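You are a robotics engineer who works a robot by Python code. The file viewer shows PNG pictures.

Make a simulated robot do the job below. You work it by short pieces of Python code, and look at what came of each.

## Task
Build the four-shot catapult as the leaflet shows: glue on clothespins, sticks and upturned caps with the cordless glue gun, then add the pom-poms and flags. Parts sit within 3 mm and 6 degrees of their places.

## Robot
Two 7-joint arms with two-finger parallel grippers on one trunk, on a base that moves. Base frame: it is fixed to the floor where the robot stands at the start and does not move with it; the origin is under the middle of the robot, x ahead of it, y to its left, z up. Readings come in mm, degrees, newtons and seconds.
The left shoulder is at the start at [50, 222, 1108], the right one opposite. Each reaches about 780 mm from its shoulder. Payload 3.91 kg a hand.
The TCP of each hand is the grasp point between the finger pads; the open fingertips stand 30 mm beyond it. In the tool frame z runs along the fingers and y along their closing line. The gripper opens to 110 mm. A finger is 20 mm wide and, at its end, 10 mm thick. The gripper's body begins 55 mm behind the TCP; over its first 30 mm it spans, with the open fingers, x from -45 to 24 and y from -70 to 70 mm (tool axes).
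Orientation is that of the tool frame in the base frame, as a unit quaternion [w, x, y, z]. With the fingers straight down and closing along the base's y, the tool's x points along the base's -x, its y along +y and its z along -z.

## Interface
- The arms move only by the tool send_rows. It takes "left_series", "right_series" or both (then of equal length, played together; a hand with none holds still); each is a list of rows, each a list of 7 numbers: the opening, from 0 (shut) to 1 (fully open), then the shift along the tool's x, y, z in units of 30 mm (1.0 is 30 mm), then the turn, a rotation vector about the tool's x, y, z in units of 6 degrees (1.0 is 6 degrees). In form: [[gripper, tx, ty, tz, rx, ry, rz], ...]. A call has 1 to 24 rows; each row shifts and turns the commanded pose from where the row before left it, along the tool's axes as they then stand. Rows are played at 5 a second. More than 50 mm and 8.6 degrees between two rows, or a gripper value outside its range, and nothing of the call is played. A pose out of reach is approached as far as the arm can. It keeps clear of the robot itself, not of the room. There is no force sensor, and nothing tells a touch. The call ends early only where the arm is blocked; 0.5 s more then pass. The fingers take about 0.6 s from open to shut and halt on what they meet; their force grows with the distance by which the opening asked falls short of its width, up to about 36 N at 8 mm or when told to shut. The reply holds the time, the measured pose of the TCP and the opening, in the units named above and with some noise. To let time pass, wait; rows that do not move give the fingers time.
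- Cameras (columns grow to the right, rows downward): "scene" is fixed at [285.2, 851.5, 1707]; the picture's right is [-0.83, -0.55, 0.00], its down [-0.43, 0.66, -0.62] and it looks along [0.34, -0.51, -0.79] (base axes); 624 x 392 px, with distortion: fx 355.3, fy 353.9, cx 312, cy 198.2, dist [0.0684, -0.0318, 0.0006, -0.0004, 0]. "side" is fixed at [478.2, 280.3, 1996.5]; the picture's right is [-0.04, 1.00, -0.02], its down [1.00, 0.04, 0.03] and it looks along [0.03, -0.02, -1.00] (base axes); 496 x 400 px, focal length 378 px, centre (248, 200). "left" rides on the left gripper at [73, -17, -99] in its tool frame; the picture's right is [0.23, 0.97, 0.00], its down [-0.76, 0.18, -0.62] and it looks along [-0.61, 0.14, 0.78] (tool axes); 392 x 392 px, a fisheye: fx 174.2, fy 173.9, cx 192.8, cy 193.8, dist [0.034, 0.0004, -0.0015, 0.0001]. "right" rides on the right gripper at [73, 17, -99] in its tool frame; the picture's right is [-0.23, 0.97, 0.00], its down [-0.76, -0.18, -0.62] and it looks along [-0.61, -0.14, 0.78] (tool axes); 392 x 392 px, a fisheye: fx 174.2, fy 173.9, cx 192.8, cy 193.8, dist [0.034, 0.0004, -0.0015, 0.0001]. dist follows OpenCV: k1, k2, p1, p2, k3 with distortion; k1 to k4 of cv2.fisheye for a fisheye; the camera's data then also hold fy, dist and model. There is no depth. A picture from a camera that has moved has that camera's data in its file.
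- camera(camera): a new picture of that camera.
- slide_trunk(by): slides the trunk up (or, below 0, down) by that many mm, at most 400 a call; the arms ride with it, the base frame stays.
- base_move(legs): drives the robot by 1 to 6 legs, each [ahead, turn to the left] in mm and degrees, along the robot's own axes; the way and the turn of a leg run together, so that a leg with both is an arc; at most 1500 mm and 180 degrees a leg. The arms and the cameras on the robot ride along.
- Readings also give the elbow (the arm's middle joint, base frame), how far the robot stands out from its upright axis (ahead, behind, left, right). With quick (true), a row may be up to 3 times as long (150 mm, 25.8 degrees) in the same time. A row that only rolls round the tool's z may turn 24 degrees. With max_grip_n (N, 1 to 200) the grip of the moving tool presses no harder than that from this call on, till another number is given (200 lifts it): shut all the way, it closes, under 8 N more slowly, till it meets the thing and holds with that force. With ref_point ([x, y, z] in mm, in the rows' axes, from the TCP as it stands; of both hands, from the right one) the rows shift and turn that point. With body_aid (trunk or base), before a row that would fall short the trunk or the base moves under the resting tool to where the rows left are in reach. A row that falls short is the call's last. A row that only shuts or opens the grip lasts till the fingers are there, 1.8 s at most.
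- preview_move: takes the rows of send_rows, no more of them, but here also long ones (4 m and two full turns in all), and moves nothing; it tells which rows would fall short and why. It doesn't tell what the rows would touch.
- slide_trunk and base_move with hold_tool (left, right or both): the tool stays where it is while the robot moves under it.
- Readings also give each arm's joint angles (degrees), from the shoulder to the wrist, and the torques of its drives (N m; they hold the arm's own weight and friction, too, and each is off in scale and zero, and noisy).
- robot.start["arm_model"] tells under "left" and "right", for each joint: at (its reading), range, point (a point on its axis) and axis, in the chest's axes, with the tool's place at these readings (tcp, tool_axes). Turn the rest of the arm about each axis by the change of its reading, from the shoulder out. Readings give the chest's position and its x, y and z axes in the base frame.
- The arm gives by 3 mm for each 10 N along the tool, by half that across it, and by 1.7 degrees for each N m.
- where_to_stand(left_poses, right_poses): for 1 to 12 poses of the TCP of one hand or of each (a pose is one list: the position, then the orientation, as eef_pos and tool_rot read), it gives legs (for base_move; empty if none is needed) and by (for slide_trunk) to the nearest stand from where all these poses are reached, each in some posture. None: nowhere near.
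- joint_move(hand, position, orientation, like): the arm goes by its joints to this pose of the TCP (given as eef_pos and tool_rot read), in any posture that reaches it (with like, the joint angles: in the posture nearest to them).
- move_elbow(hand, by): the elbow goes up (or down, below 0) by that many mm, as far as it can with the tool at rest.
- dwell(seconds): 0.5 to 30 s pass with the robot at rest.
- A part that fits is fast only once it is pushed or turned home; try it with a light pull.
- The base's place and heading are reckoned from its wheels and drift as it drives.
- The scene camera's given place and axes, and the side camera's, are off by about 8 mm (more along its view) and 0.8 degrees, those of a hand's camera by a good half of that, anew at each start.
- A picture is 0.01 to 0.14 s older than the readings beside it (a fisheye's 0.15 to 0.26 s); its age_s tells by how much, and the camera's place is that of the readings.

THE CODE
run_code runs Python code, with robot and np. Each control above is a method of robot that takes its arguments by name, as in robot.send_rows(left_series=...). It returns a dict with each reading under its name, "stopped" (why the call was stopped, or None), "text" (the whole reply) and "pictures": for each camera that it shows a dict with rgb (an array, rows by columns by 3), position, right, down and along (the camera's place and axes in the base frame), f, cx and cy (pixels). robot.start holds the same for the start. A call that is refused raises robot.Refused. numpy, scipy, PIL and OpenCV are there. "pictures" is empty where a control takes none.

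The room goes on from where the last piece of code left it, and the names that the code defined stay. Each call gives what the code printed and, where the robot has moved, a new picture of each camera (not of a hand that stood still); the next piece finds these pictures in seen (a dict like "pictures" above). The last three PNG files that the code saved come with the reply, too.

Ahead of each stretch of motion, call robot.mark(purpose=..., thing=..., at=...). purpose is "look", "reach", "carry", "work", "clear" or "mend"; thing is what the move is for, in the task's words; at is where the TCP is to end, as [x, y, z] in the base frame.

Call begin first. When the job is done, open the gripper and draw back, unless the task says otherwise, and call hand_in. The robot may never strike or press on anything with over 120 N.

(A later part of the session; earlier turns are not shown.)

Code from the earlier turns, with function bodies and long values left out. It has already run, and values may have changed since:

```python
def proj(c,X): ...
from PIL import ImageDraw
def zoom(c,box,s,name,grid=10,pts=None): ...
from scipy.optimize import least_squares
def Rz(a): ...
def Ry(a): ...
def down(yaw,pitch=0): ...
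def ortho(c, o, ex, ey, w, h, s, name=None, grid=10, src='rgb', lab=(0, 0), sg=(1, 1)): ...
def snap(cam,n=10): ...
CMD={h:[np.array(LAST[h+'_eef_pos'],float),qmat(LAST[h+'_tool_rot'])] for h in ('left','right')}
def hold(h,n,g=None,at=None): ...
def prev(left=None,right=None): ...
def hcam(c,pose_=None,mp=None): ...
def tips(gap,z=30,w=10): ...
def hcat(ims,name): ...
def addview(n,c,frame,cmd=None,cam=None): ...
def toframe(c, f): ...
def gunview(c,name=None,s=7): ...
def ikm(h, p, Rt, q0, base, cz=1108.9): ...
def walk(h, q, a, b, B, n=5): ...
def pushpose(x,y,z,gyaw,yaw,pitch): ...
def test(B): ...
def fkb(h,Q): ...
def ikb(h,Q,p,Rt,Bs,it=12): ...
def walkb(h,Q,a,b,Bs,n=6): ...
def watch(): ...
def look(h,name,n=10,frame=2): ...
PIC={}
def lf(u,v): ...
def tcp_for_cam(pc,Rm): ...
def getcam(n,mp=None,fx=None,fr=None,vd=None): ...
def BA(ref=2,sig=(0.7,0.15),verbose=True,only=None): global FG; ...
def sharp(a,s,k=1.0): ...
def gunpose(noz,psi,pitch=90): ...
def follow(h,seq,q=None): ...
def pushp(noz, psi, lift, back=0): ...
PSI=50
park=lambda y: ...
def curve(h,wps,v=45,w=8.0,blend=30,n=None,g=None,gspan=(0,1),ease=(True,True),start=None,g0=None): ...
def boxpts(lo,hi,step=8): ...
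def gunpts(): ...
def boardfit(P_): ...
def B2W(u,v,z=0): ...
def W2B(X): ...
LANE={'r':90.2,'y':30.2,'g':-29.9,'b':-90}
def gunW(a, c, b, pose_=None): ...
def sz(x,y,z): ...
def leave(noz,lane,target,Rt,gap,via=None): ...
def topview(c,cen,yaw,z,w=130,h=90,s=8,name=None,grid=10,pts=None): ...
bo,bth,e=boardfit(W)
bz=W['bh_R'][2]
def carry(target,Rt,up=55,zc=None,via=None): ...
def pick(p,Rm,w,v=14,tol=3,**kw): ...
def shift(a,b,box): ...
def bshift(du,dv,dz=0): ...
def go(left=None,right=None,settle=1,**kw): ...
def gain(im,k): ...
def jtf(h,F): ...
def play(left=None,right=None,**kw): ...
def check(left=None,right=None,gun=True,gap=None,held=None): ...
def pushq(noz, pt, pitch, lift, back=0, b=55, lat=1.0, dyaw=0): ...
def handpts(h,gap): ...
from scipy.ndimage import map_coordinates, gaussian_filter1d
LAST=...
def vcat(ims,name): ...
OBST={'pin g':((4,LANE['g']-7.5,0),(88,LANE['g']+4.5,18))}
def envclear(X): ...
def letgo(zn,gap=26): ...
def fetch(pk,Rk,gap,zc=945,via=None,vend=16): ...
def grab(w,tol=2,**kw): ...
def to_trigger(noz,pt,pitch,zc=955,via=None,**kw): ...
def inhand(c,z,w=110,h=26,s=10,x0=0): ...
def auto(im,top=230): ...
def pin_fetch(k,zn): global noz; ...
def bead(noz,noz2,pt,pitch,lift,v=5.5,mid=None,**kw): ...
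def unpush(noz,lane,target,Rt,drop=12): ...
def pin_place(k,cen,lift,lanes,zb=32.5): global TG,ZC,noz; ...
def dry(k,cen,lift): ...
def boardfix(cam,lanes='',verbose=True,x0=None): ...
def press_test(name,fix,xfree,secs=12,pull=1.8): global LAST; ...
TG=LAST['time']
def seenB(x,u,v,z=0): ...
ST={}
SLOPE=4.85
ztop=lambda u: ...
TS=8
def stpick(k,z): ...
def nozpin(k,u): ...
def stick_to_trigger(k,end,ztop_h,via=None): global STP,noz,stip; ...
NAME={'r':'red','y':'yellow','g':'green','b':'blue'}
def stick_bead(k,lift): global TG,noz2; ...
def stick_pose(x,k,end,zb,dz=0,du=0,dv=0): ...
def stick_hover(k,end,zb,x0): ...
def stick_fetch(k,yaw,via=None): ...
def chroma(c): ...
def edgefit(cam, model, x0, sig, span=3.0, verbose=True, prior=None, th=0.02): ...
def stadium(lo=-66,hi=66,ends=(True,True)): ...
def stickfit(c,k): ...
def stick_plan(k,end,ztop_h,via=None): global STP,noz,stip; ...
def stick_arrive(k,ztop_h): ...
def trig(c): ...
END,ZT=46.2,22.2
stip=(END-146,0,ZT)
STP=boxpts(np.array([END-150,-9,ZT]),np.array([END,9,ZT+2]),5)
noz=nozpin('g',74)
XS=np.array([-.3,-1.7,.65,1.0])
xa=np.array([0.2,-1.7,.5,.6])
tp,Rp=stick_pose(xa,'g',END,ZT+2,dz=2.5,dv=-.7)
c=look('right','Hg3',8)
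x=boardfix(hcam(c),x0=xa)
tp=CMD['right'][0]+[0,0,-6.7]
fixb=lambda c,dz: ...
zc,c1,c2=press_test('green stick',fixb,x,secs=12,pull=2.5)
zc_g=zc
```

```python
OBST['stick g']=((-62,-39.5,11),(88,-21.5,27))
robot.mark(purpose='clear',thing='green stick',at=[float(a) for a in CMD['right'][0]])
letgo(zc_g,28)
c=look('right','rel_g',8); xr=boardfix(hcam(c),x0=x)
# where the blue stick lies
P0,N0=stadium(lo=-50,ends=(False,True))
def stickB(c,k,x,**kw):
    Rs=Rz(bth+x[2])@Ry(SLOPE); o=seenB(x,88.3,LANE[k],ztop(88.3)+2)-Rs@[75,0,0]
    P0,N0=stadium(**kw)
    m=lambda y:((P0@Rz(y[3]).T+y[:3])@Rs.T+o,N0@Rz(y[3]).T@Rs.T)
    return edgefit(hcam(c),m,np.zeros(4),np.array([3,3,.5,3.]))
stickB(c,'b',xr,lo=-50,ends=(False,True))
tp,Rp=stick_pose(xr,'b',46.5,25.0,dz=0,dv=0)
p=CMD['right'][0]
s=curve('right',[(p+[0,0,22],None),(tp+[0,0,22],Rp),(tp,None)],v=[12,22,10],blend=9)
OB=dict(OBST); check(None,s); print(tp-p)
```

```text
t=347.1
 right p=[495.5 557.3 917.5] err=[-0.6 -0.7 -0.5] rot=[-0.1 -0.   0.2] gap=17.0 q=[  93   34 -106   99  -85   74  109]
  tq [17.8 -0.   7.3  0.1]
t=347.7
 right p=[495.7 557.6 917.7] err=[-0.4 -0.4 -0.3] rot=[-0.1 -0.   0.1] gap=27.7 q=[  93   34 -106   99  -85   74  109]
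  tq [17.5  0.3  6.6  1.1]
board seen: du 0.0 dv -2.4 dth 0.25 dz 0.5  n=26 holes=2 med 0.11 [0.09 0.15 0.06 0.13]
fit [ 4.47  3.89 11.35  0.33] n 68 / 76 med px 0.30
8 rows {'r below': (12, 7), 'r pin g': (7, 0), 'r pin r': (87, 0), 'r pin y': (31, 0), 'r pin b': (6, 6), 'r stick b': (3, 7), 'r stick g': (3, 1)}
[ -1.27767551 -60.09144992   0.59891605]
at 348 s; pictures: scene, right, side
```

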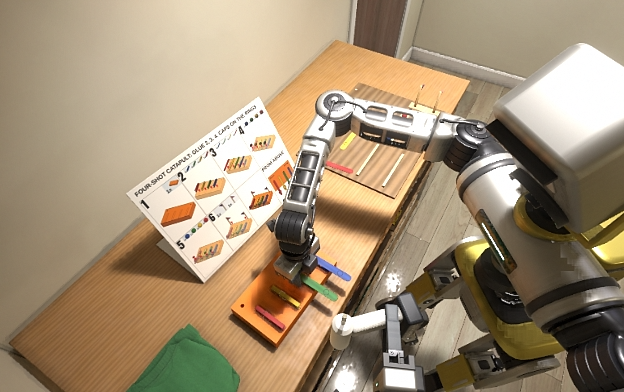

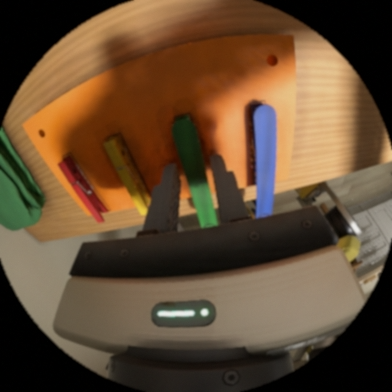

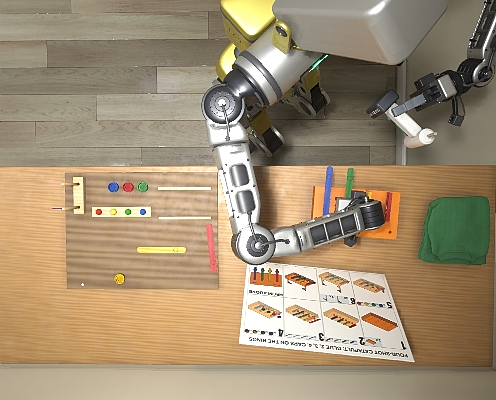

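```python
def stickview(c,k,x,s=6,w=170,h=50,dz=0):
    Rs=Rz(bth+x[2])@Ry(SLOPE); o=seenB(x,88.3,LANE[k],ztop(88.3)+2+dz)-Rs@[75,0,0]
    im=auto(ortho(hcam(c),o-Rs[:,0]*w/2+Rs[:,1]*h/2,Rs[:,0],-Rs[:,1],w,h,s,None,grid=10,src='f32',lab=(-w/2,h/2),sg=(1,-1))); d=ImageDraw.Draw(im)
    for P in stadium()[0]: X=(P[0]+w/2)*s; Y=(h/2-P[1])*s; d.ellipse([X-1,Y-1,X+1,Y+1],fill=(255,255,0))
    for a in np.arange(0,6.3,.4): X=(-45+7*np.cos(a)+w/2)*s; Y=(h/2-7*np.sin(a))*s; d.ellipse([X-1,Y-1,X+1,Y+1],fill=(255,255,0))
    return im
xb_=boardfix(hcam(PIC['rel_b']),x0=XS)
vcat([stickview(c,'b',xr),stickview(PIC['rel_b'],'b',xb_),stickview(c,'g',xr)],'a.png')
```

```text
board seen: du -0.6 dv -1.9 dth 0.70 dz 0.4  n=24 holes=2 med 0.24 [0.09 0.15 0.06 0.13]
at 348 s; pictures: a.png
```

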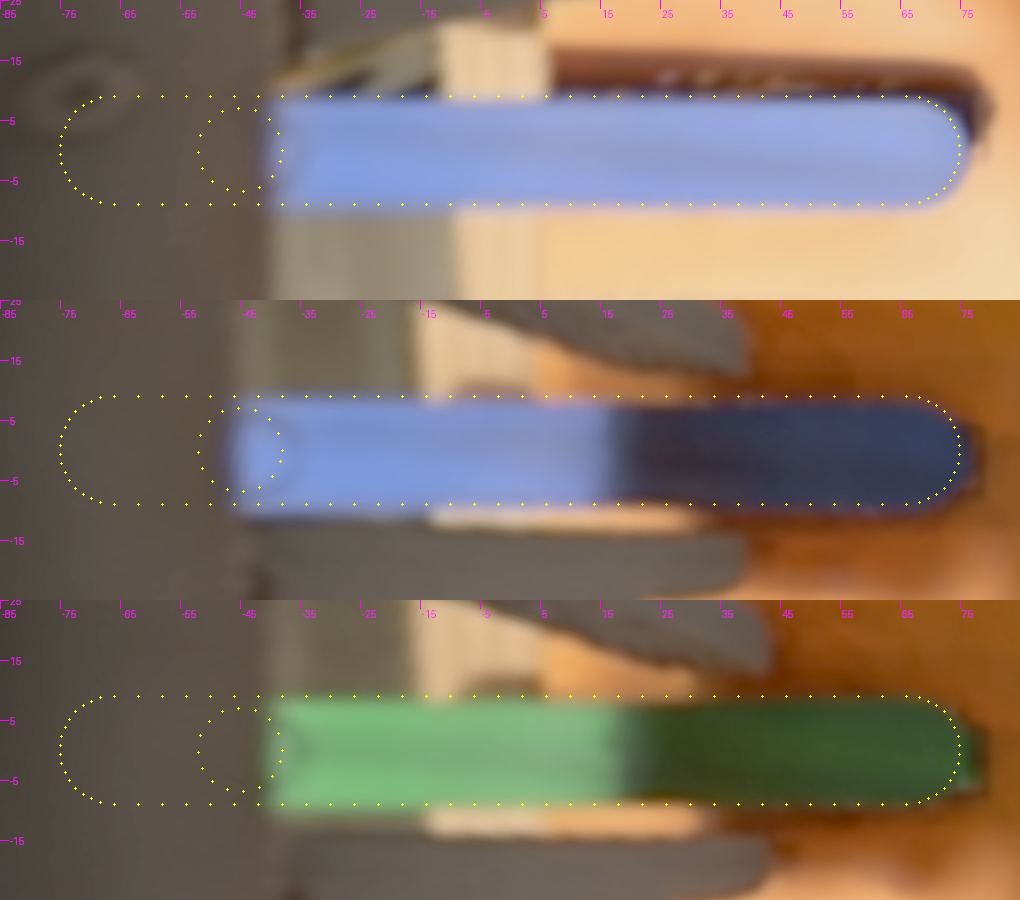

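```python
tp,Rp=stick_pose(xr,'b',46.5,25.0,dz=0,dv=0); p=CMD['right'][0]
s=curve('right',[(p+[0,0,22],None),(tp+[0,0,22],Rp),(tp,None)],v=[12,22,10],blend=9)
robot.mark(purpose='reach',thing='blue stick: check its bond',at=[float(a) for a in tp])
go(right=s,settle=1)
grab(16.8)
c1=look('right','b_t0',8); x1=boardfix(hcam(c1),x0=xr)
p=CMD['right'][0]+[0,0,3.5]
robot.mark(purpose='work',thing='blue stick: check the bond with a light pull',at=[float(a) for a in p])
go(right=curve('right',[(p,None)],v=2,ease=False),settle=2)
c2=look('right','b_t1',8); x2=boardfix(hcam(c2),x0=x1+[0,0,0,1.5])
print('rise',3.5-(x2[3]-x1[3]))
vcat([stickview(c1,'b',x1),stickview(c2,'b',x2)],'a.png')
```

```text
t=349.8
 right p=[493.2 497.1 919.5] err=[-1.7 -0.8  0.9] rot=[-0.1 -0.  -0.1] gap=27.7 q=[  95   45 -109  112  -87   73  112]
  tq [15.  -0.5  6.3  0.4]
t=350.4
 right p=[493.1 497.  919.5] err=[-1.8 -0.9  0.9] rot=[-0.1 -0.  -0.1] gap=16.8 q=[  95   45 -109  112  -87   73  112]
  tq [15.6 -0.2  6.1  0.7]
board seen: du 0.0 dv -1.7 dth 0.55 dz 0.4  n=24 holes=2 med 0.18 [0.09 0.16 0.06 0.13]
t=351.3
 right p=[493.2 497.4 919.2] err=[-1.7 -0.5 -2.9] rot=[-0.3  0.1 -0.1] gap=16.8 q=[  96   45 -108  112  -87   74  112]
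  tq [18.  -0.2  7.8  0.7]
board seen: du 0.3 dv -1.9 dth 0.59 dz 1.5  n=26 holes=2 med 0.24 [0.09 0.15 0.06 0.12]
rise 2.4546546241734264
at 351 s; pictures: scene, right, side, a.png
```

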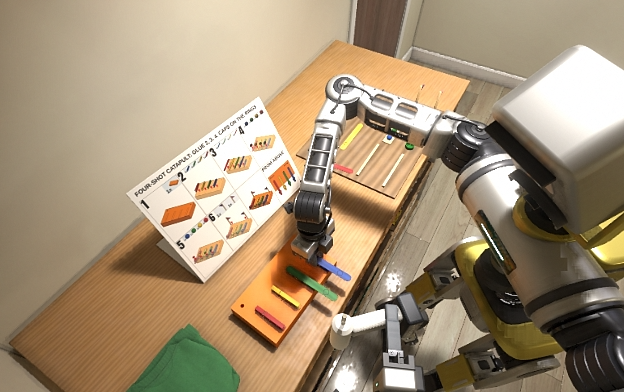

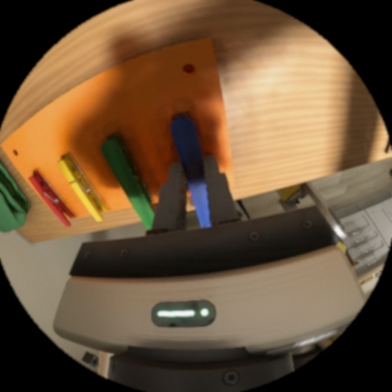

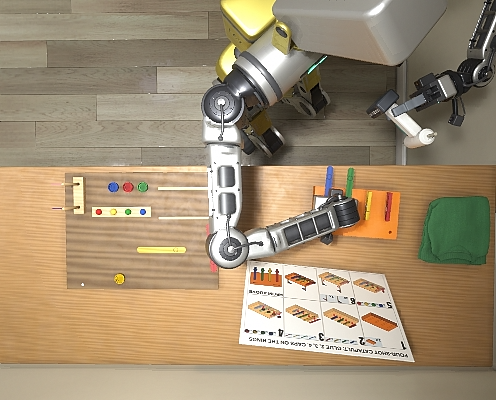

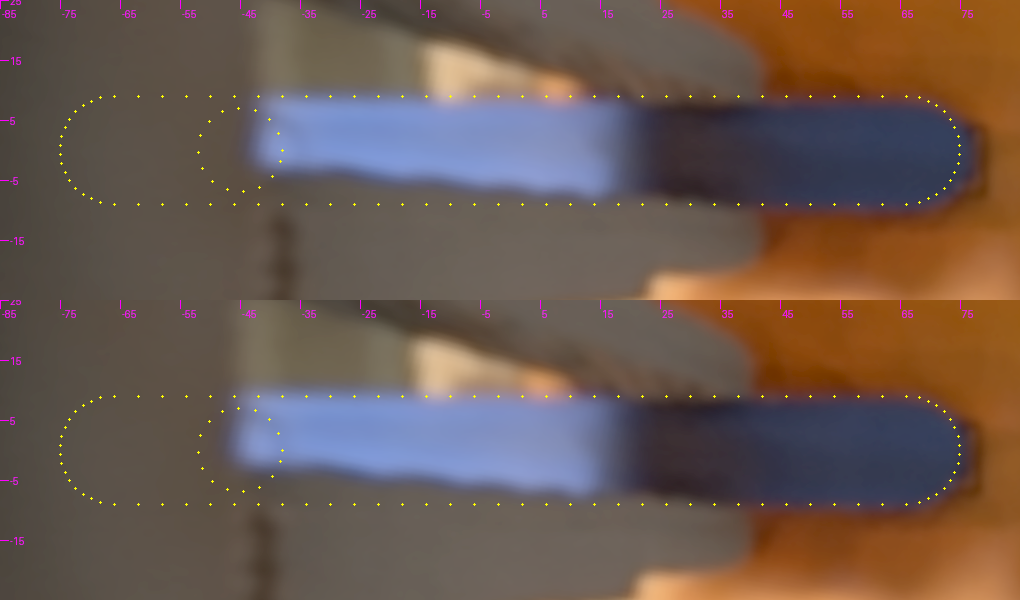

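```python
vcat([auto(inhand(k_,23,150,30,6,x0=-15)) for k_ in (c1,c2)],'a.png')
def dif(a,b,g=4): return np.clip(128+g*(b['f32']-a['f32']),0,255).astype(np.uint8)
hcat([zoom(dif(c1,c2),(0,20,280,260),2.2,None,grid=0),zoom(dif(PIC['g_pressed'],PIC['g_pulled']),(0,20,280,260),2.2,None,grid=0)],'b.png')
print(c1['position'],c2['position'],c1['age_s'],c2['age_s'])
ce=snap('scene',16); zoom(ce,(280,235,360,305),11,'c.png')
```

```text
[ 575.   478.  1011.7] [ 575.4  479.5 1013.8] 0.204 0.201
at 351 s; pictures: a.png, b.png, c.png
```

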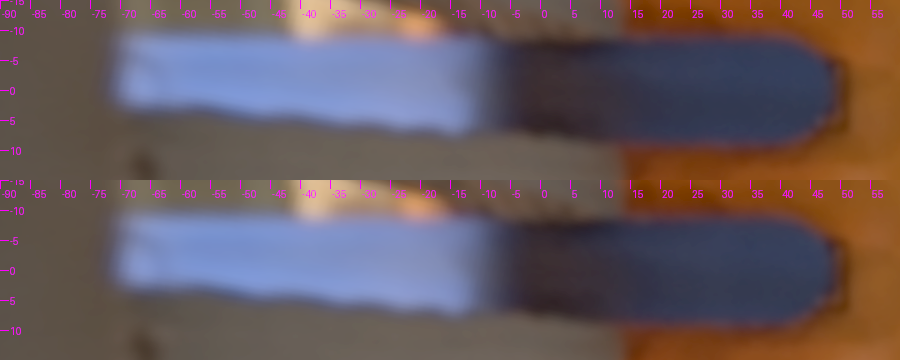

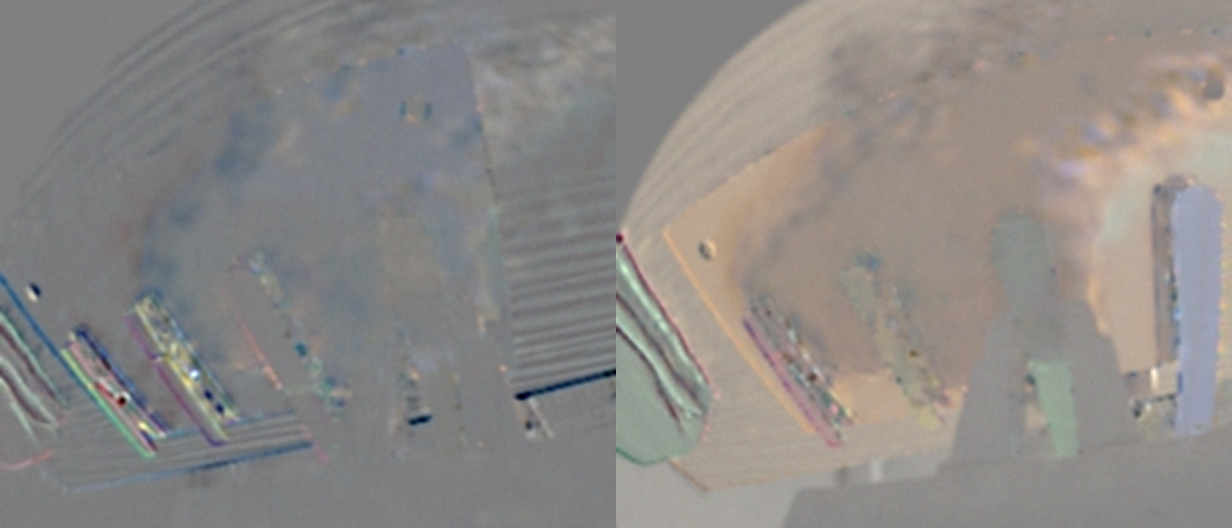

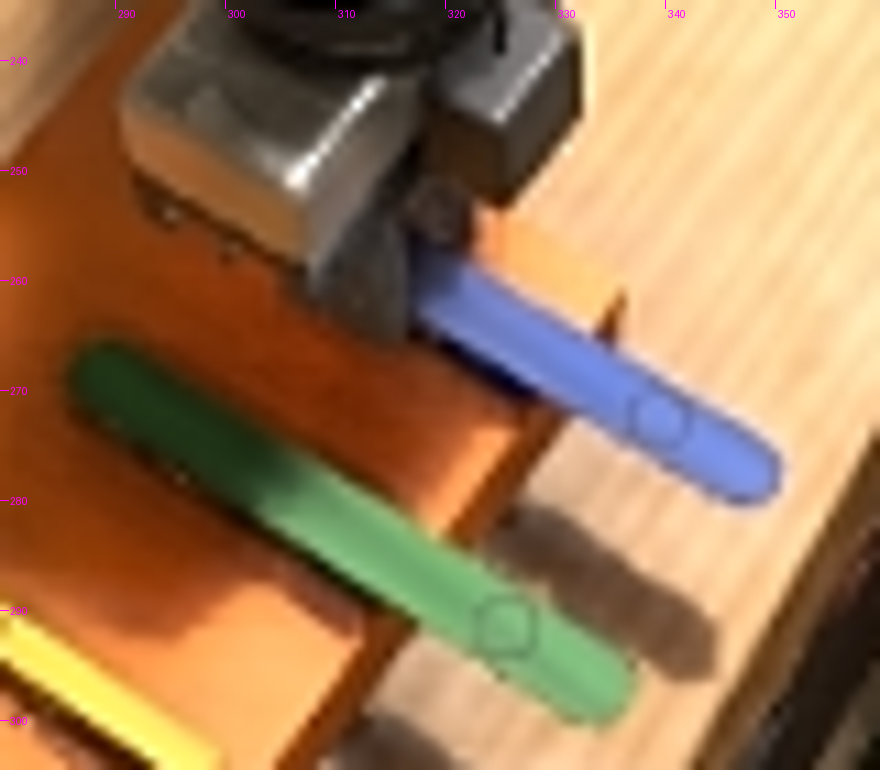

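```python
robot.mark(purpose='clear',thing='blue stick',at=[float(a) for a in tp])
letgo(tp[2],26)
def stick_fetch(k,yaw,via=None):
    pk=stpick(k,877.5); Rk=down(yaw)
    p=CMD['right'][0]
    return curve('right',[(np.r_[p[:2],962],None)]+(via or [])+[(np.r_[pk[:2],950],Rk),(pk+[0,0,28],None)],v=[22]+[48]*(1+len(via or []))+[22],w=8.4,blend=22,g=34/110,gspan=(.25,.6))
ST['y']=[np.array([673.2,12.5]),-86.8]
s=stick_fetch('y',-266.8); check(None,s); prev(right=s)
robot.mark(purpose='reach',thing='yellow stick',at=[float(a) for a in stpick('y',877.5)])
go(right=s,settle=2)
c=look('right','Sy',8); xy=stickfit(c,'y')
auto(topview(hcam(c),xy[:2],xy[3],xy[2],190,60,5)).save('a.png')
```

```text
t=352.0
 right p=[494.3 496.3 918.1] err=[-0.6 -1.6 -0.5] rot=[-0.3  0.1 -0.1] gap=16.8 q=[  95   45 -109  112  -87   73  112]
  tq [15.4  0.2  6.7  0.4]
t=352.6
 right p=[494.3 496.6 918.7] err=[-0.6 -1.3  0.1] rot=[-0.3  0.1 -0.1] gap=25.7 q=[  95   45 -109  112  -88   73  112]
  tq [14.6 -0.7  6.1  0.6]
17 rows {'r below': (22, 0), 'r pin g': (31, 0), 'r pin y': (90, 0), 'r pin b': (5, 0), 'r stick b': (2, 0), 'r stick g': (29, 0)}
every row is in reach
t=356.5
 right p=[672.9 -14.5 906.6] err=[-1.8 -0.   1.1] rot=[-0.1  0.1 -0. ] gap=33.7 q=[ 104  123 -107   90  -98   85  102]
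  tq [-2.1 -3.   6.9  1.8]
fit [674.91  11.19 851.94 -86.1 ] n 100 / 100 med px 0.19
at 357 s; pictures: scene, right, side, a.png
```

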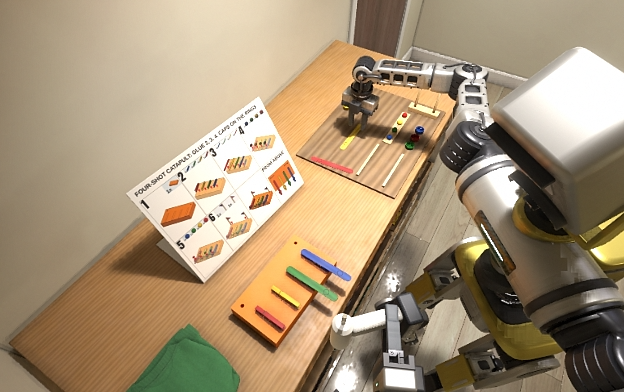

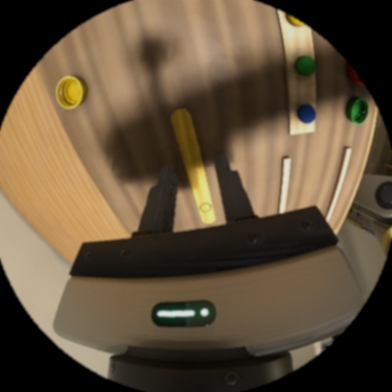

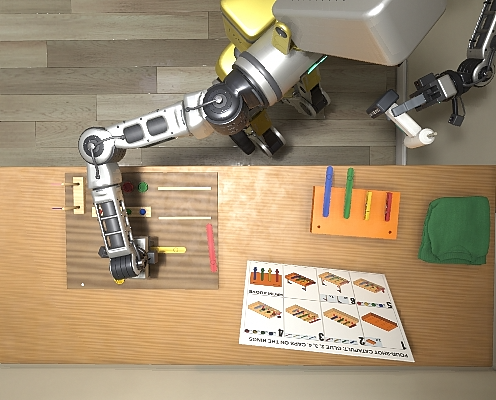

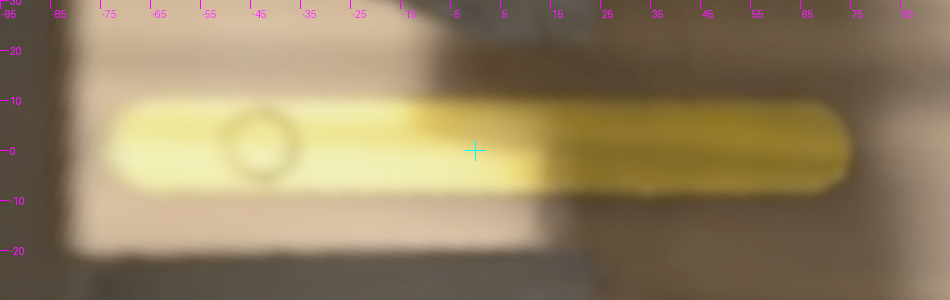

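```python
ST['y']=[xy[:2]+Rz(xy[3])[:2,1]*.6,xy[3]]
pk=stpick('y',876.8); Rk=down(xy[3]-180)
go(right=curve('right',[(pk+[0,0,8],Rk),(pk,None)],v=[13,6],blend=0,ease=False,g=27/110,gspan=(0,.6)))
grab(16.8)
c=look('right','Sy3',8)
vcat([auto(inhand(k_,28,150,30,6,x0=-15)) for k_ in (PIC['Sg3'],c)],'a.png')
```

```text
t=357.5
 right p=[675.3 -16.8 879.9] err=[-2.  -1.1  3.1] rot=[-0.2  0.2 -0.2] gap=26.7 q=[ 107  122 -114   87  -99   80  101]
  tq [-1.3 -5.3  5.9  1.6]
t=358.1
 right p=[675.6 -16.4 879.8] err=[-1.7 -0.7  3. ] rot=[-0.1 -0.1 -0.3] gap=16.9 q=[ 107  122 -114   87  -99   80  101]
  tq [-2.3 -3.8  5.3  2.3]
at 358 s; pictures: scene, right, side, a.png
```

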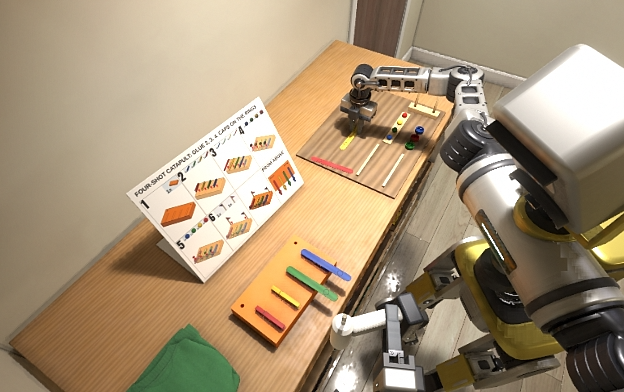

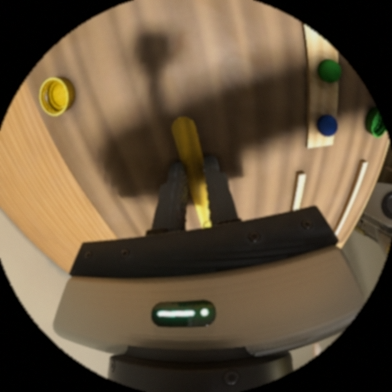

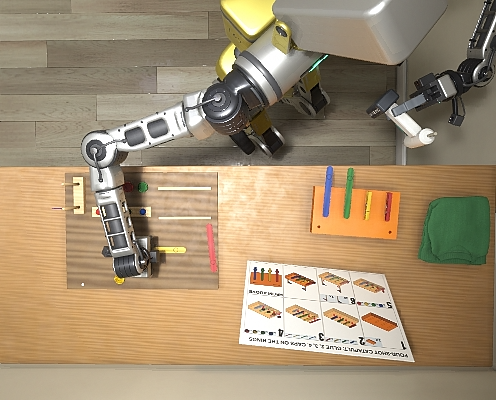

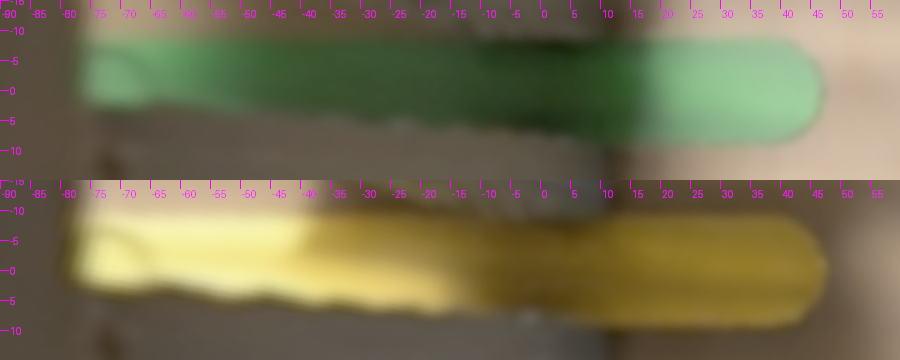

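```python
def stick_dry(k,end,via=None,x0=np.array([0,-1.8,.4,.5])):
    hov,Rp_=stick_pose(x0,k,end,30,dz=8,dv=0); p=CMD['right'][0]
    s=curve('right',[(np.r_[p[:2],950],None)]+(via or [])+[(hov+[8,-50,36],Rp_),(hov+[0,0,22],None),(hov,None)],v=[22]+[46]*(1+len(via or []))+[26,12],w=8.2,blend=22)
    check(None,s,gap=17,held=boxpts(np.array([end-150,-9,28]),np.array([end,9,32]),5)); prev(right=s)
    robot.mark(purpose='carry',thing=NAME[k]+' stick: try it on its pin and take it deeper in the fingers',at=[float(a) for a in hov-[0,0,13]])
    return s
s=stick_dry('y',47.5)
```

```text
22 rows {'r leaflet': (98, 10), 'r below': (11, 0), 'r pin g': (34, 17), 'r pin r': (35, 21), 'r pin y': (0, 21), 'r pin b': (36, 15), 'r stick b': (28, 15), 'r stick g': (24, 17), 'hands': (98, 19, array([-103.,   -9.,   28.]))}
every row is in reach
at 358 s; pictures: scene, side
```

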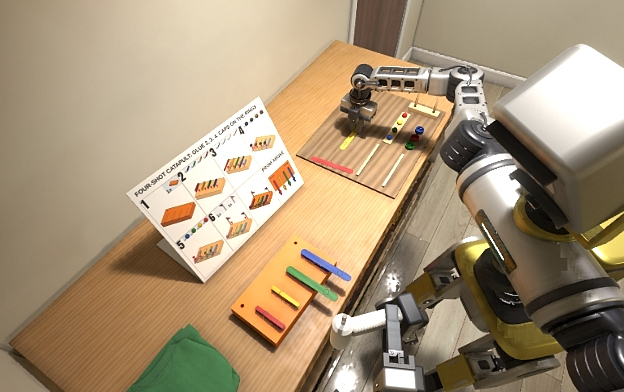

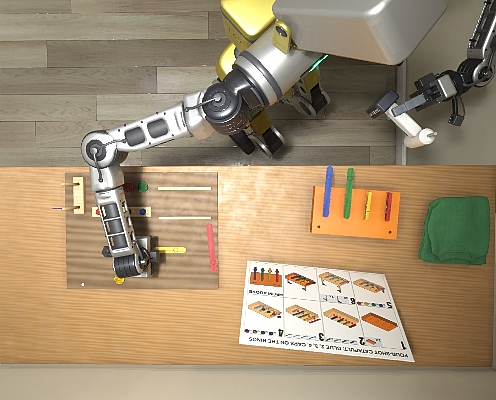

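```python
go(right=s,settle=2)
c=look('right','Hy0',8); x=boardfix(hcam(c),x0=[0,-1.8,.4,.5])
vcat([auto(inhand(k_,28,150,30,6,x0=-15)) for k_ in (PIC['Sy3'],c)]+[auto(topview(hcam(c),seenB(x,60,LANE['y']),bth+x[2],bz+12+x[3],120,50,7.5))],'a.png')
```

```text
t=363.0
 right p=[496.1 618.  931.8] err=[ 0.5 -0.7  0.1] rot=[-0.1 -0.  -0.3] gap=16.9 q=[  94   24 -105   84  -80   76  105]
  tq [18.5 -0.1  6.6 -0.1]
board seen: du 2.0 dv -2.8 dth 1.48 dz 1.0  n=25 holes=1 med 0.41 [0.14 0.17 0.1  0.2 ]
at 363 s; pictures: scene, right, side, a.png
```

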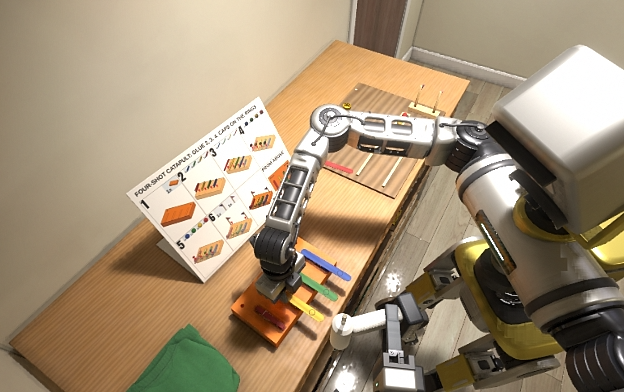

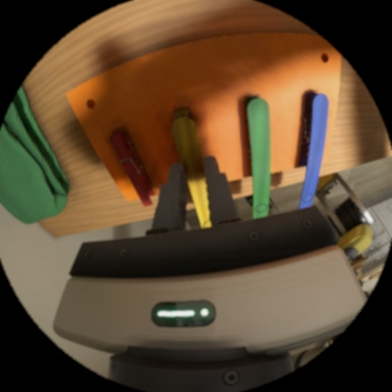

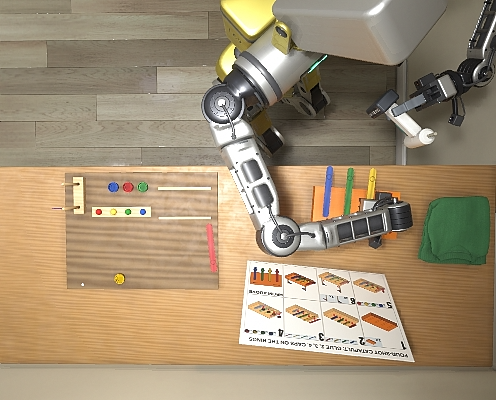

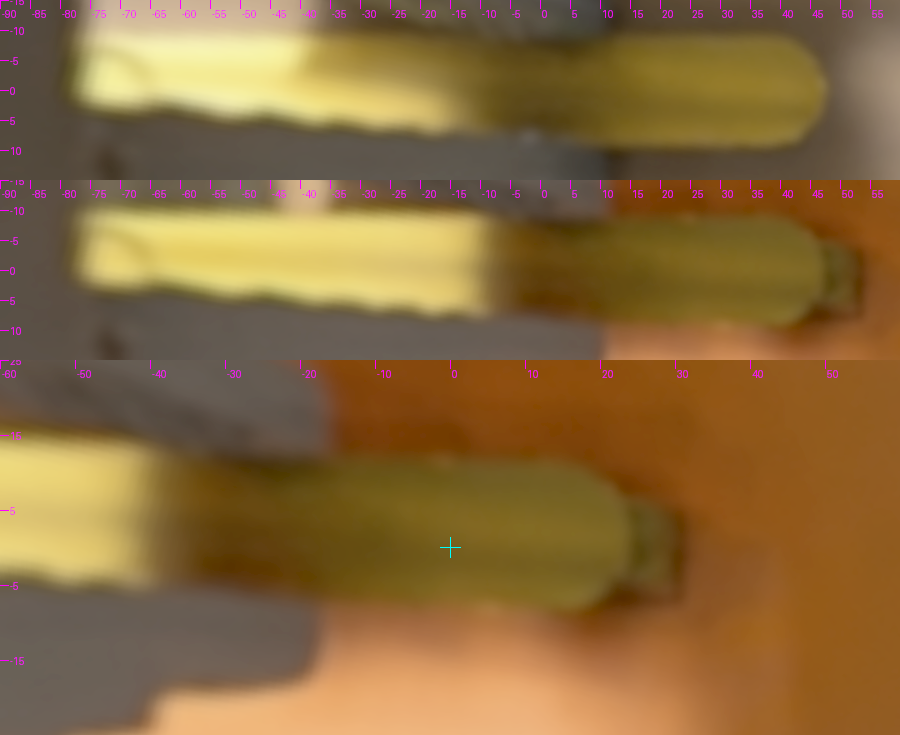

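```python
def boardview(c,x,s=4,z=0):
    Rs=Rz(bth+x[2]); o=seenB(x,70,0,z); w,h=290,170
    im=auto(ortho(hcam(c),o+Rs[:,1]*w/2+Rs[:,0]*h/2,-Rs[:,1],-Rs[:,0],w,h,s,None,grid=0,src='f32')); d=ImageDraw.Draw(im)
    f=lambda u,v:((w/2-v)*s,(h/2-(u-70))*s)
    def dot(u,v): X,Y=f(u,v); d.ellipse([X-1,Y-1,X+1,Y+1],fill=(0,255,255))
    for v in np.arange(-125,126,5): dot(0,v); dot(140,v)
    for u in np.arange(0,141,5): dot(u,-125); dot(u,125)
    for hv in (-105,105):
        for a in np.arange(0,6.3,.7): dot(120+4*np.cos(a),hv+4*np.sin(a))
    return im
for x0 in ([0,-1.8,.4,.5],[2,-2.8,1.5,1],[1,-3,1,0],[2,-2,1,3]): x_=boardfix(hcam(c),x0=x0)
boardview(c,x).save('a.png')
```

```text
board seen: du 2.0 dv -2.8 dth 1.48 dz 1.0  n=25 holes=1 med 0.41 [0.14 0.17 0.1  0.2 ]
board seen: du 2.0 dv -2.8 dth 1.51 dz 1.0  n=25 holes=1 med 0.36 [0.14 0.17 0.1  0.2 ]
board seen: du 1.9 dv -2.8 dth 1.50 dz 1.0  n=25 holes=1 med 0.37 [0.14 0.17 0.1  0.2 ]
board seen: du 1.9 dv -2.8 dth 1.46 dz 1.0  n=25 holes=1 med 0.41 [0.14 0.17 0.1  0.2 ]
at 363 s; pictures: a.png
```

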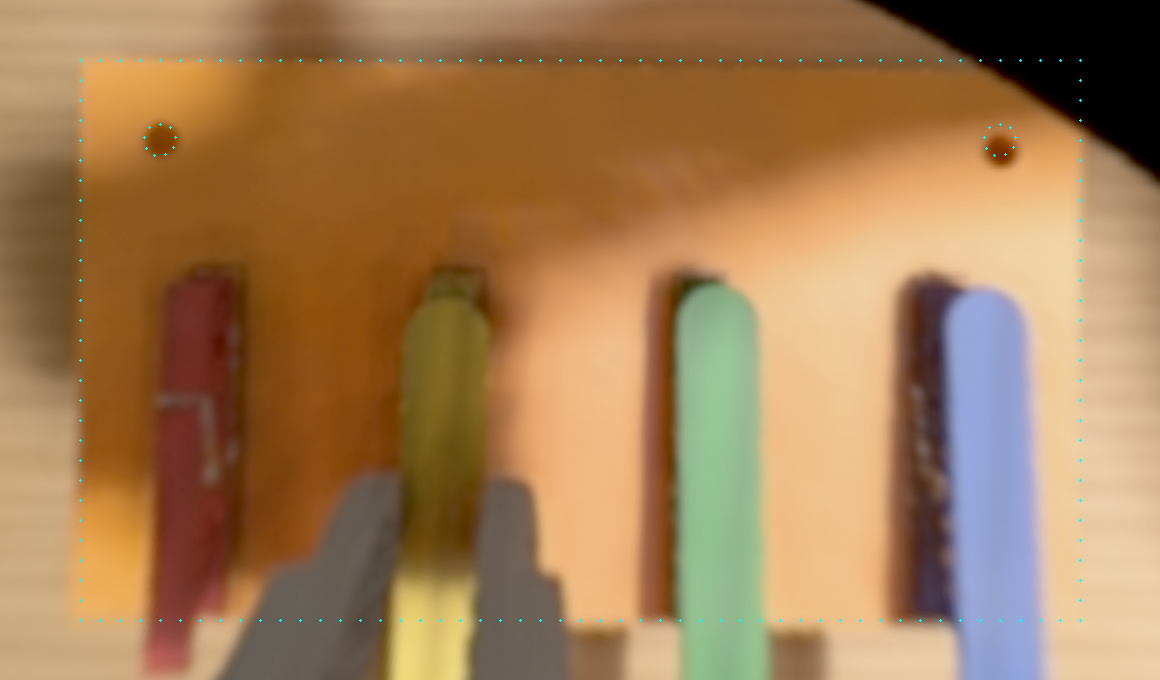

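```python
def boardfit2(c,x0=(0,-1.8,.5,.5),verbose=True,span=3.0):
    cam=hcam(c); P=[];N=[];Wt=[]
    for v in np.arange(-120,121,4): P.append((140,v)); N.append((1,0)); Wt.append(1); P.append((0,v)); N.append((-1,0)); Wt.append(.7)
    for u in np.arange(4,137,4):
        for s_ in (-1,1): P.append((u,125*s_)); N.append((0,s_)); Wt.append(1)
    for hv in (-105,105):
        for a in np.arange(0,6.28,.3927): P.append((120+3.9*np.cos(a),hv+3.9*np.sin(a))); N.append((np.cos(a),np.sin(a))); Wt.append(2)
    P=np.array(P,float); N=np.array(N,float); Wt=np.array(Wt,float); hole=Wt==2
    def mod(x,P):
        Q=(P-[46,0])@Rz(x[2])[:2,:2].T+[46+x[0],x[1]]; return np.c_[Q@Rz(bth)[:2,:2].T+bo,np.full(len(Q),bz+x[3])]
    img=cam['f32']; Lg=np.sqrt(img+2); x=np.array(x0,float); t=np.arange(-span,span+.01,.1)
    ora=((img[...,0]>1.35*img[...,1])&(img[...,0]>2.1*img[...,2])&(img[...,1]>.3*img[...,0])&(img[...,0]>30)).astype(np.float32)
    for it in range(4):
        V=0
        for o in (-1,0,1):
            Q=P[:,None]+t[None,:,None]*N[:,None]+(o*np.where(hole,.3,1.2))[:,None,None]*np.c_[-N[:,1],N[:,0]][:,None]
            uv=proj(cam,mod(x,Q.reshape(-1,2))); V=V+np.stack([map_coordinates(Lg[...,j],[uv[:,1],uv[:,0]],order=1) for j in range(3)],-1).reshape(len(P),len(t),3)
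        rr=np.hypot(*(uv-[192.8,193.8]).T).reshape(len(P),-1).max(1)
        G=np.linalg.norm(gaussian_filter1d(V/3,4,axis=1,order=1,mode='nearest'),axis=2)*10; i=G.argmax(1)
        ui=proj(cam,mod(x,P+np.where(hole,4,-4)[:,None]*N)); ins=map_coordinates(ora,[ui[:,1],ui[:,0]],order=1)>.9
        ok=(i>2)&(i<len(t)-3)&(G.max(1)>.25)&(rr<193)&ins
        Gw=np.maximum(G-.6*G.max(1,keepdims=True),0); tt=(Gw*t).sum(1)/np.maximum(Gw.sum(1),1e-9); UE=proj(cam,mod(x,P+tt[:,None]*N))
        def f(y):
            a=proj(cam,mod(y,P)); tn=proj(cam,mod(y,P+.1*np.c_[-N[:,1],N[:,0]]))-a; nn=np.c_[tn[:,1],-tn[:,0]]; nn/=np.linalg.norm(nn,axis=1)[:,None]
            return (((UE-a)*nn).sum(1)/.35)[ok]
        r=least_squares(f,x,loss='cauchy',f_scale=1.2); x=r.x
    if verbose: print('board2: du %.1f dv %.1f dth %.2f dz %.1f'%tuple(x),'n',ok.sum(),'holes',[int((ok&hole&(P[:,1]*s_>0)).sum()) for s_ in (1,-1)],'med px %.2f'%(np.median(np.abs(r.fun))*.35))
    return x
for n in ['Hb','rel_b','Hg0','Hg3','rel_g','b_t0','Hy0']:
    print(n,boardfix(hcam(PIC[n]),x0=XS,verbose=False).round(2),end=' '); x_=boardfit2(PIC[n])
x=x_; boardview(c,x).save('a.png')
```

```text
Hb [-0.17 -1.88  0.52 -0.24] board2: du -0.2 dv -1.7 dth 0.45 dz 0.0 n 170 holes [16, 16] med px 0.23
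rel_b [-0.63 -1.88  0.7   0.43] board2: du -0.7 dv -1.7 dth 0.57 dz 0.6 n 173 holes [16, 16] med px 0.24
Hg0 [-0.71 -1.53  0.8   1.55] board2: du -0.7 dv -1.4 dth 0.78 dz 1.7 n 160 holes [16, 16] med px 0.14
Hg3 [-0.01 -2.01  0.22  0.67] board2: du 0.0 dv -1.6 dth 0.22 dz 0.8 n 159 holes [16, 16] med px 0.20
rel_g [ 0.01 -2.44  0.28  0.48] board2: du 0.0 dv -2.2 dth 0.26 dz 0.4 n 160 holes [16, 16] med px 0.16
b_t0 [ 0.04 -1.59  0.56  0.22] board2: du 0.1 dv -1.3 dth 0.48 dz 0.3 n 175 holes [16, 16] med px 0.28
Hy0 [ 1.97 -2.8   1.48  1.  ] board2: du 0.8 dv -2.2 dth 0.80 dz 1.2 n 133 holes [16, 10] med px 0.24
at 363 s; pictures: a.png
```

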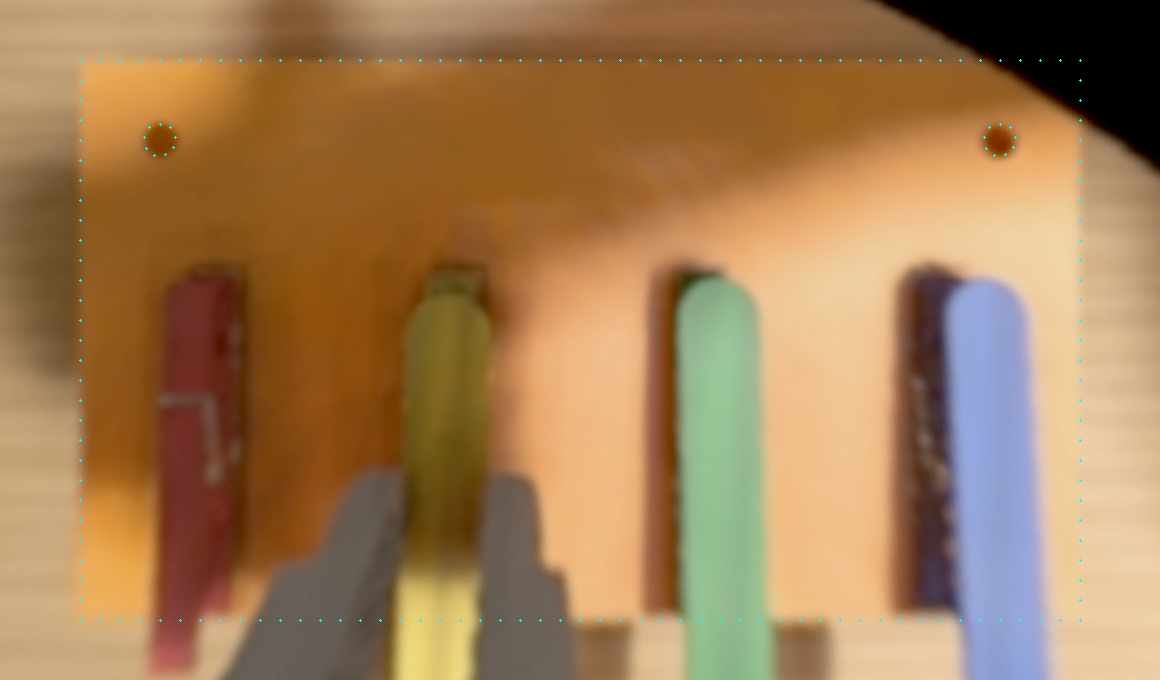

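```python
def stick_deepen(k,x,end):
    tp,Rp=stick_pose(x,k,end,30,dz=-.2,dv=0,du=.3); print(tp-CMD['right'][0])
    go(right=curve('right',[(tp,Rp)],v=3.5,ease=False),settle=1)
    p2=tp+4.3*Rp[:,2]; g=21.5/110
    play(right=[(tp,Rp,g)]*2+[((tp+p2)/2,Rp,g),(p2,Rp,g),(p2,Rp,g)])
    grab(16.8)
    c=look('right','D'+k,8); x2=boardfit2(c,x)
    zb=(seenB(x2,40,LANE[k],ztop(40))-CMD['right'][0])@Rp[:,2]; print('stick bottom at tool z',zb)
    vcat([auto(inhand(c,zb-2,150,30,6,x0=-15)),stickview(c,k,x2,w=150,h=36)],'a.png')
    return zb,x2
zb,x2=stick_deepen('y',x,47.5)
```

```text
[ 0.92686464 -0.45769275 -7.48410875]
t=363.9
 right p=[496.  616.7 923.7] err=[-0.6 -1.5 -0.5] rot=[-0.  -0.  -0.3] gap=16.9 q=[  93   24 -105   84  -81   75  105]
  tq [17.6 -0.2  5.8 -0.2]
t=365.3
 right p=[495.1 617.  919. ] err=[-1.1 -1.2 -0.9] rot=[-0.  -0.  -0.3] gap=21.9 q=[  93   23 -105   84  -81   75  105]
  tq [18.3  0.8  6.2  0.6]
t=365.9
 right p=[495.1 616.8 918.7] err=[-1.1 -1.4 -1.2] rot=[-0.  -0.  -0.3] gap=16.8 q=[  93   23 -105   84  -81   75  105]
  tq [19.  -0.3  6.2 -0. ]
board2: du 1.0 dv -1.9 dth 0.84 dz 0.9 n 128 holes [16, 4] med px 0.29
stick bottom at tool z 25.83687445381651
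at 366 s; pictures: scene, right, side, a.png
```

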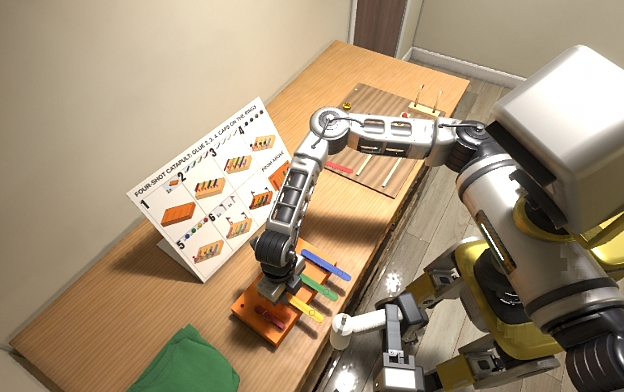

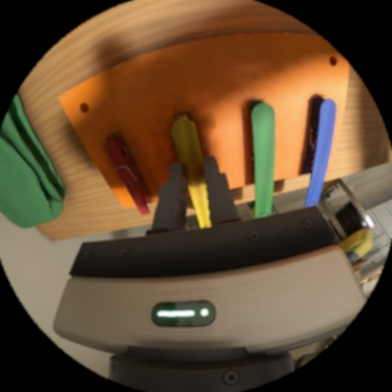

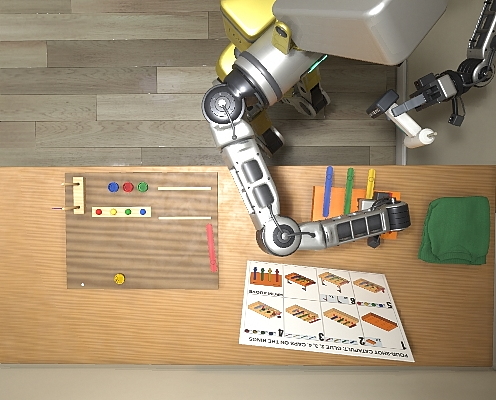

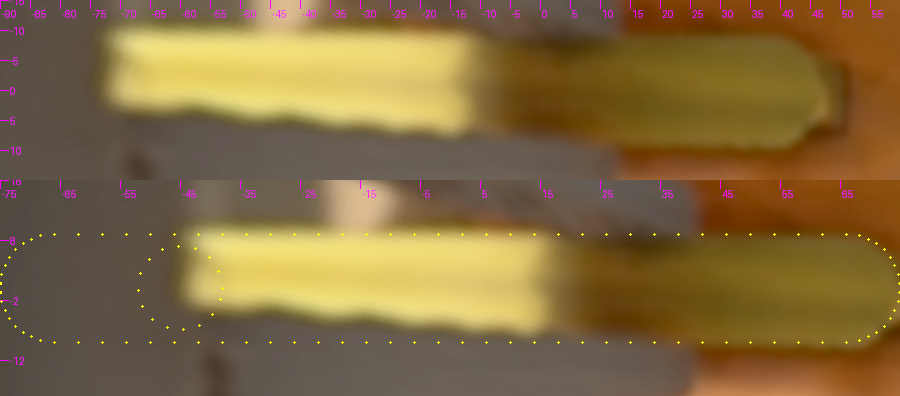

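```python
def stick_pin_to_trigger(k):
    global stip,STP,noz
    stip=(END-146,0,ZT); STP=boxpts(np.array([END-150,-9,ZT]),np.array([END,9,ZT+2]),5); noz=nozpin(k,74)
    p=CMD['right'][0]; kw=dict(b=58,lat=0); pre=pushq(noz,stip,TS,-5,26,**kw)
    sr=curve('right',[(p+[0,0,38],None),(pre[0]+[-12,8,0],pre[1]),pre],v=[18,28,12],w=8.3,blend=14,ease=(True,False))
    sr+=curve('right',[pushq(noz,stip,TS,-5,**kw)],v=8,start=sr[-1],ease=(False,True))
    sl=curve('left',[gunpose(noz+[-60,35,65],PSI),gunpose(noz+[0,0,35],PSI),gunpose(noz,PSI)],v=[36,26,13])
    sl=hold('left',max(1,len(sr)-len(sl)-1))+sl
    check(sl,sr,gap=17,held=STP); check(sl[:9],sr[:9],gap=17,held=STP); prev(sl,sr)
    robot.mark(purpose='carry',thing=NAME[k]+' stick to the glue gun trigger',at=[float(a) for a in sr[-1][0]])
    return sl,sr
END,ZT=46.8,23.8
sl,sr=stick_pin_to_trigger('y')
```

```text
13 rows {'l below': (17, 12), 'l pin g': (44, 11), 'l pin r': (38, 12), 'l pin y': (0, 11), 'l pin b': (43, 11), 'l stick b': (35, 11), 'l stick g': (35, 11), 'r below': (22, 0), 'r pin g': (34, 0), 'r pin r': (35, 0), 'r pin y': (3, 0), 'r pin b': (42, 6), 'r stick b': (33, 5), 'r stick g': (25, 3), 'hands': (12, 12, array([-103.,    9.,   24.]))}
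9 rows {'l below': (47, 8), 'l pin g': (62, 8), 'l pin r': (54, 8), 'l pin y': (27, 8), 'l pin b': (73, 8), 'l stick b': (65, 8), 'l stick g': (54, 8), 'r below': (22, 0), 'r pin g': (34, 0), 'r pin r': (35, 0), 'r pin y': (3, 0), 'r pin b': (42, 6), 'r stick b': (33, 5), 'r stick g': (25, 3), 'hands': (34, 8, array([-103.,   -9.,   24.]))}
every row is in reach
at 366 s; pictures: scene, side
```

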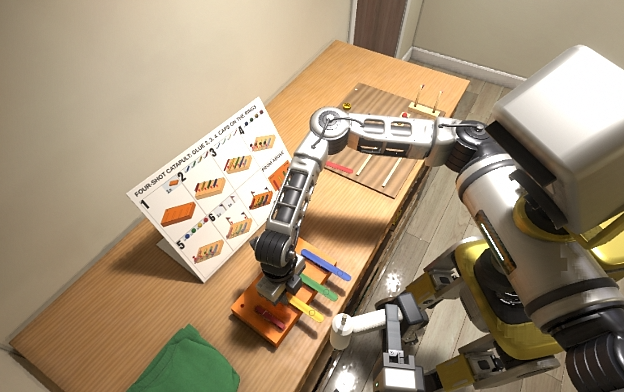

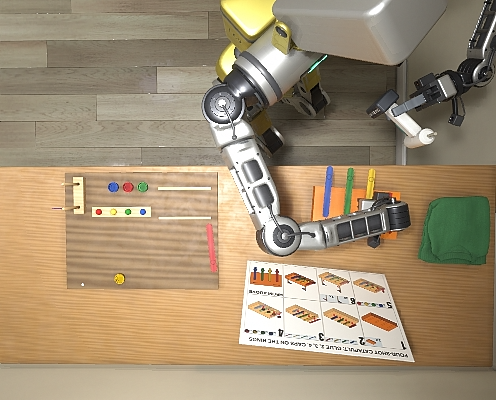

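```python
go(left=sl,right=sr); stick_arrive('y',ZT)
hcat([zoom(k_,(115,85,175,160),6,None) for k_ in (PIC['SLb'],PIC['SLg'],PIC['SLy'])],'b.png')
```

```text
t=368.8
 left p=[460.5 567.4 999.8] err=[-0.7  0.2 -1.5] rot=[-0.1 -0.1 -0.3] gap=31.6 q=[  81   21 -111   80   19   50  -34]
 right p=[565.2 509.5 968.7] err=[-0.7 -2.  -0.1] rot=[-0.2  0.  -0.1] gap=16.8 q=[  99   50 -105  101  -80   76  135]
  tq [15.7 -0.1  6.5 -0.2]
trigger 145.1
at 369 s; pictures: scene, right, left, side, a.png, b.png
```

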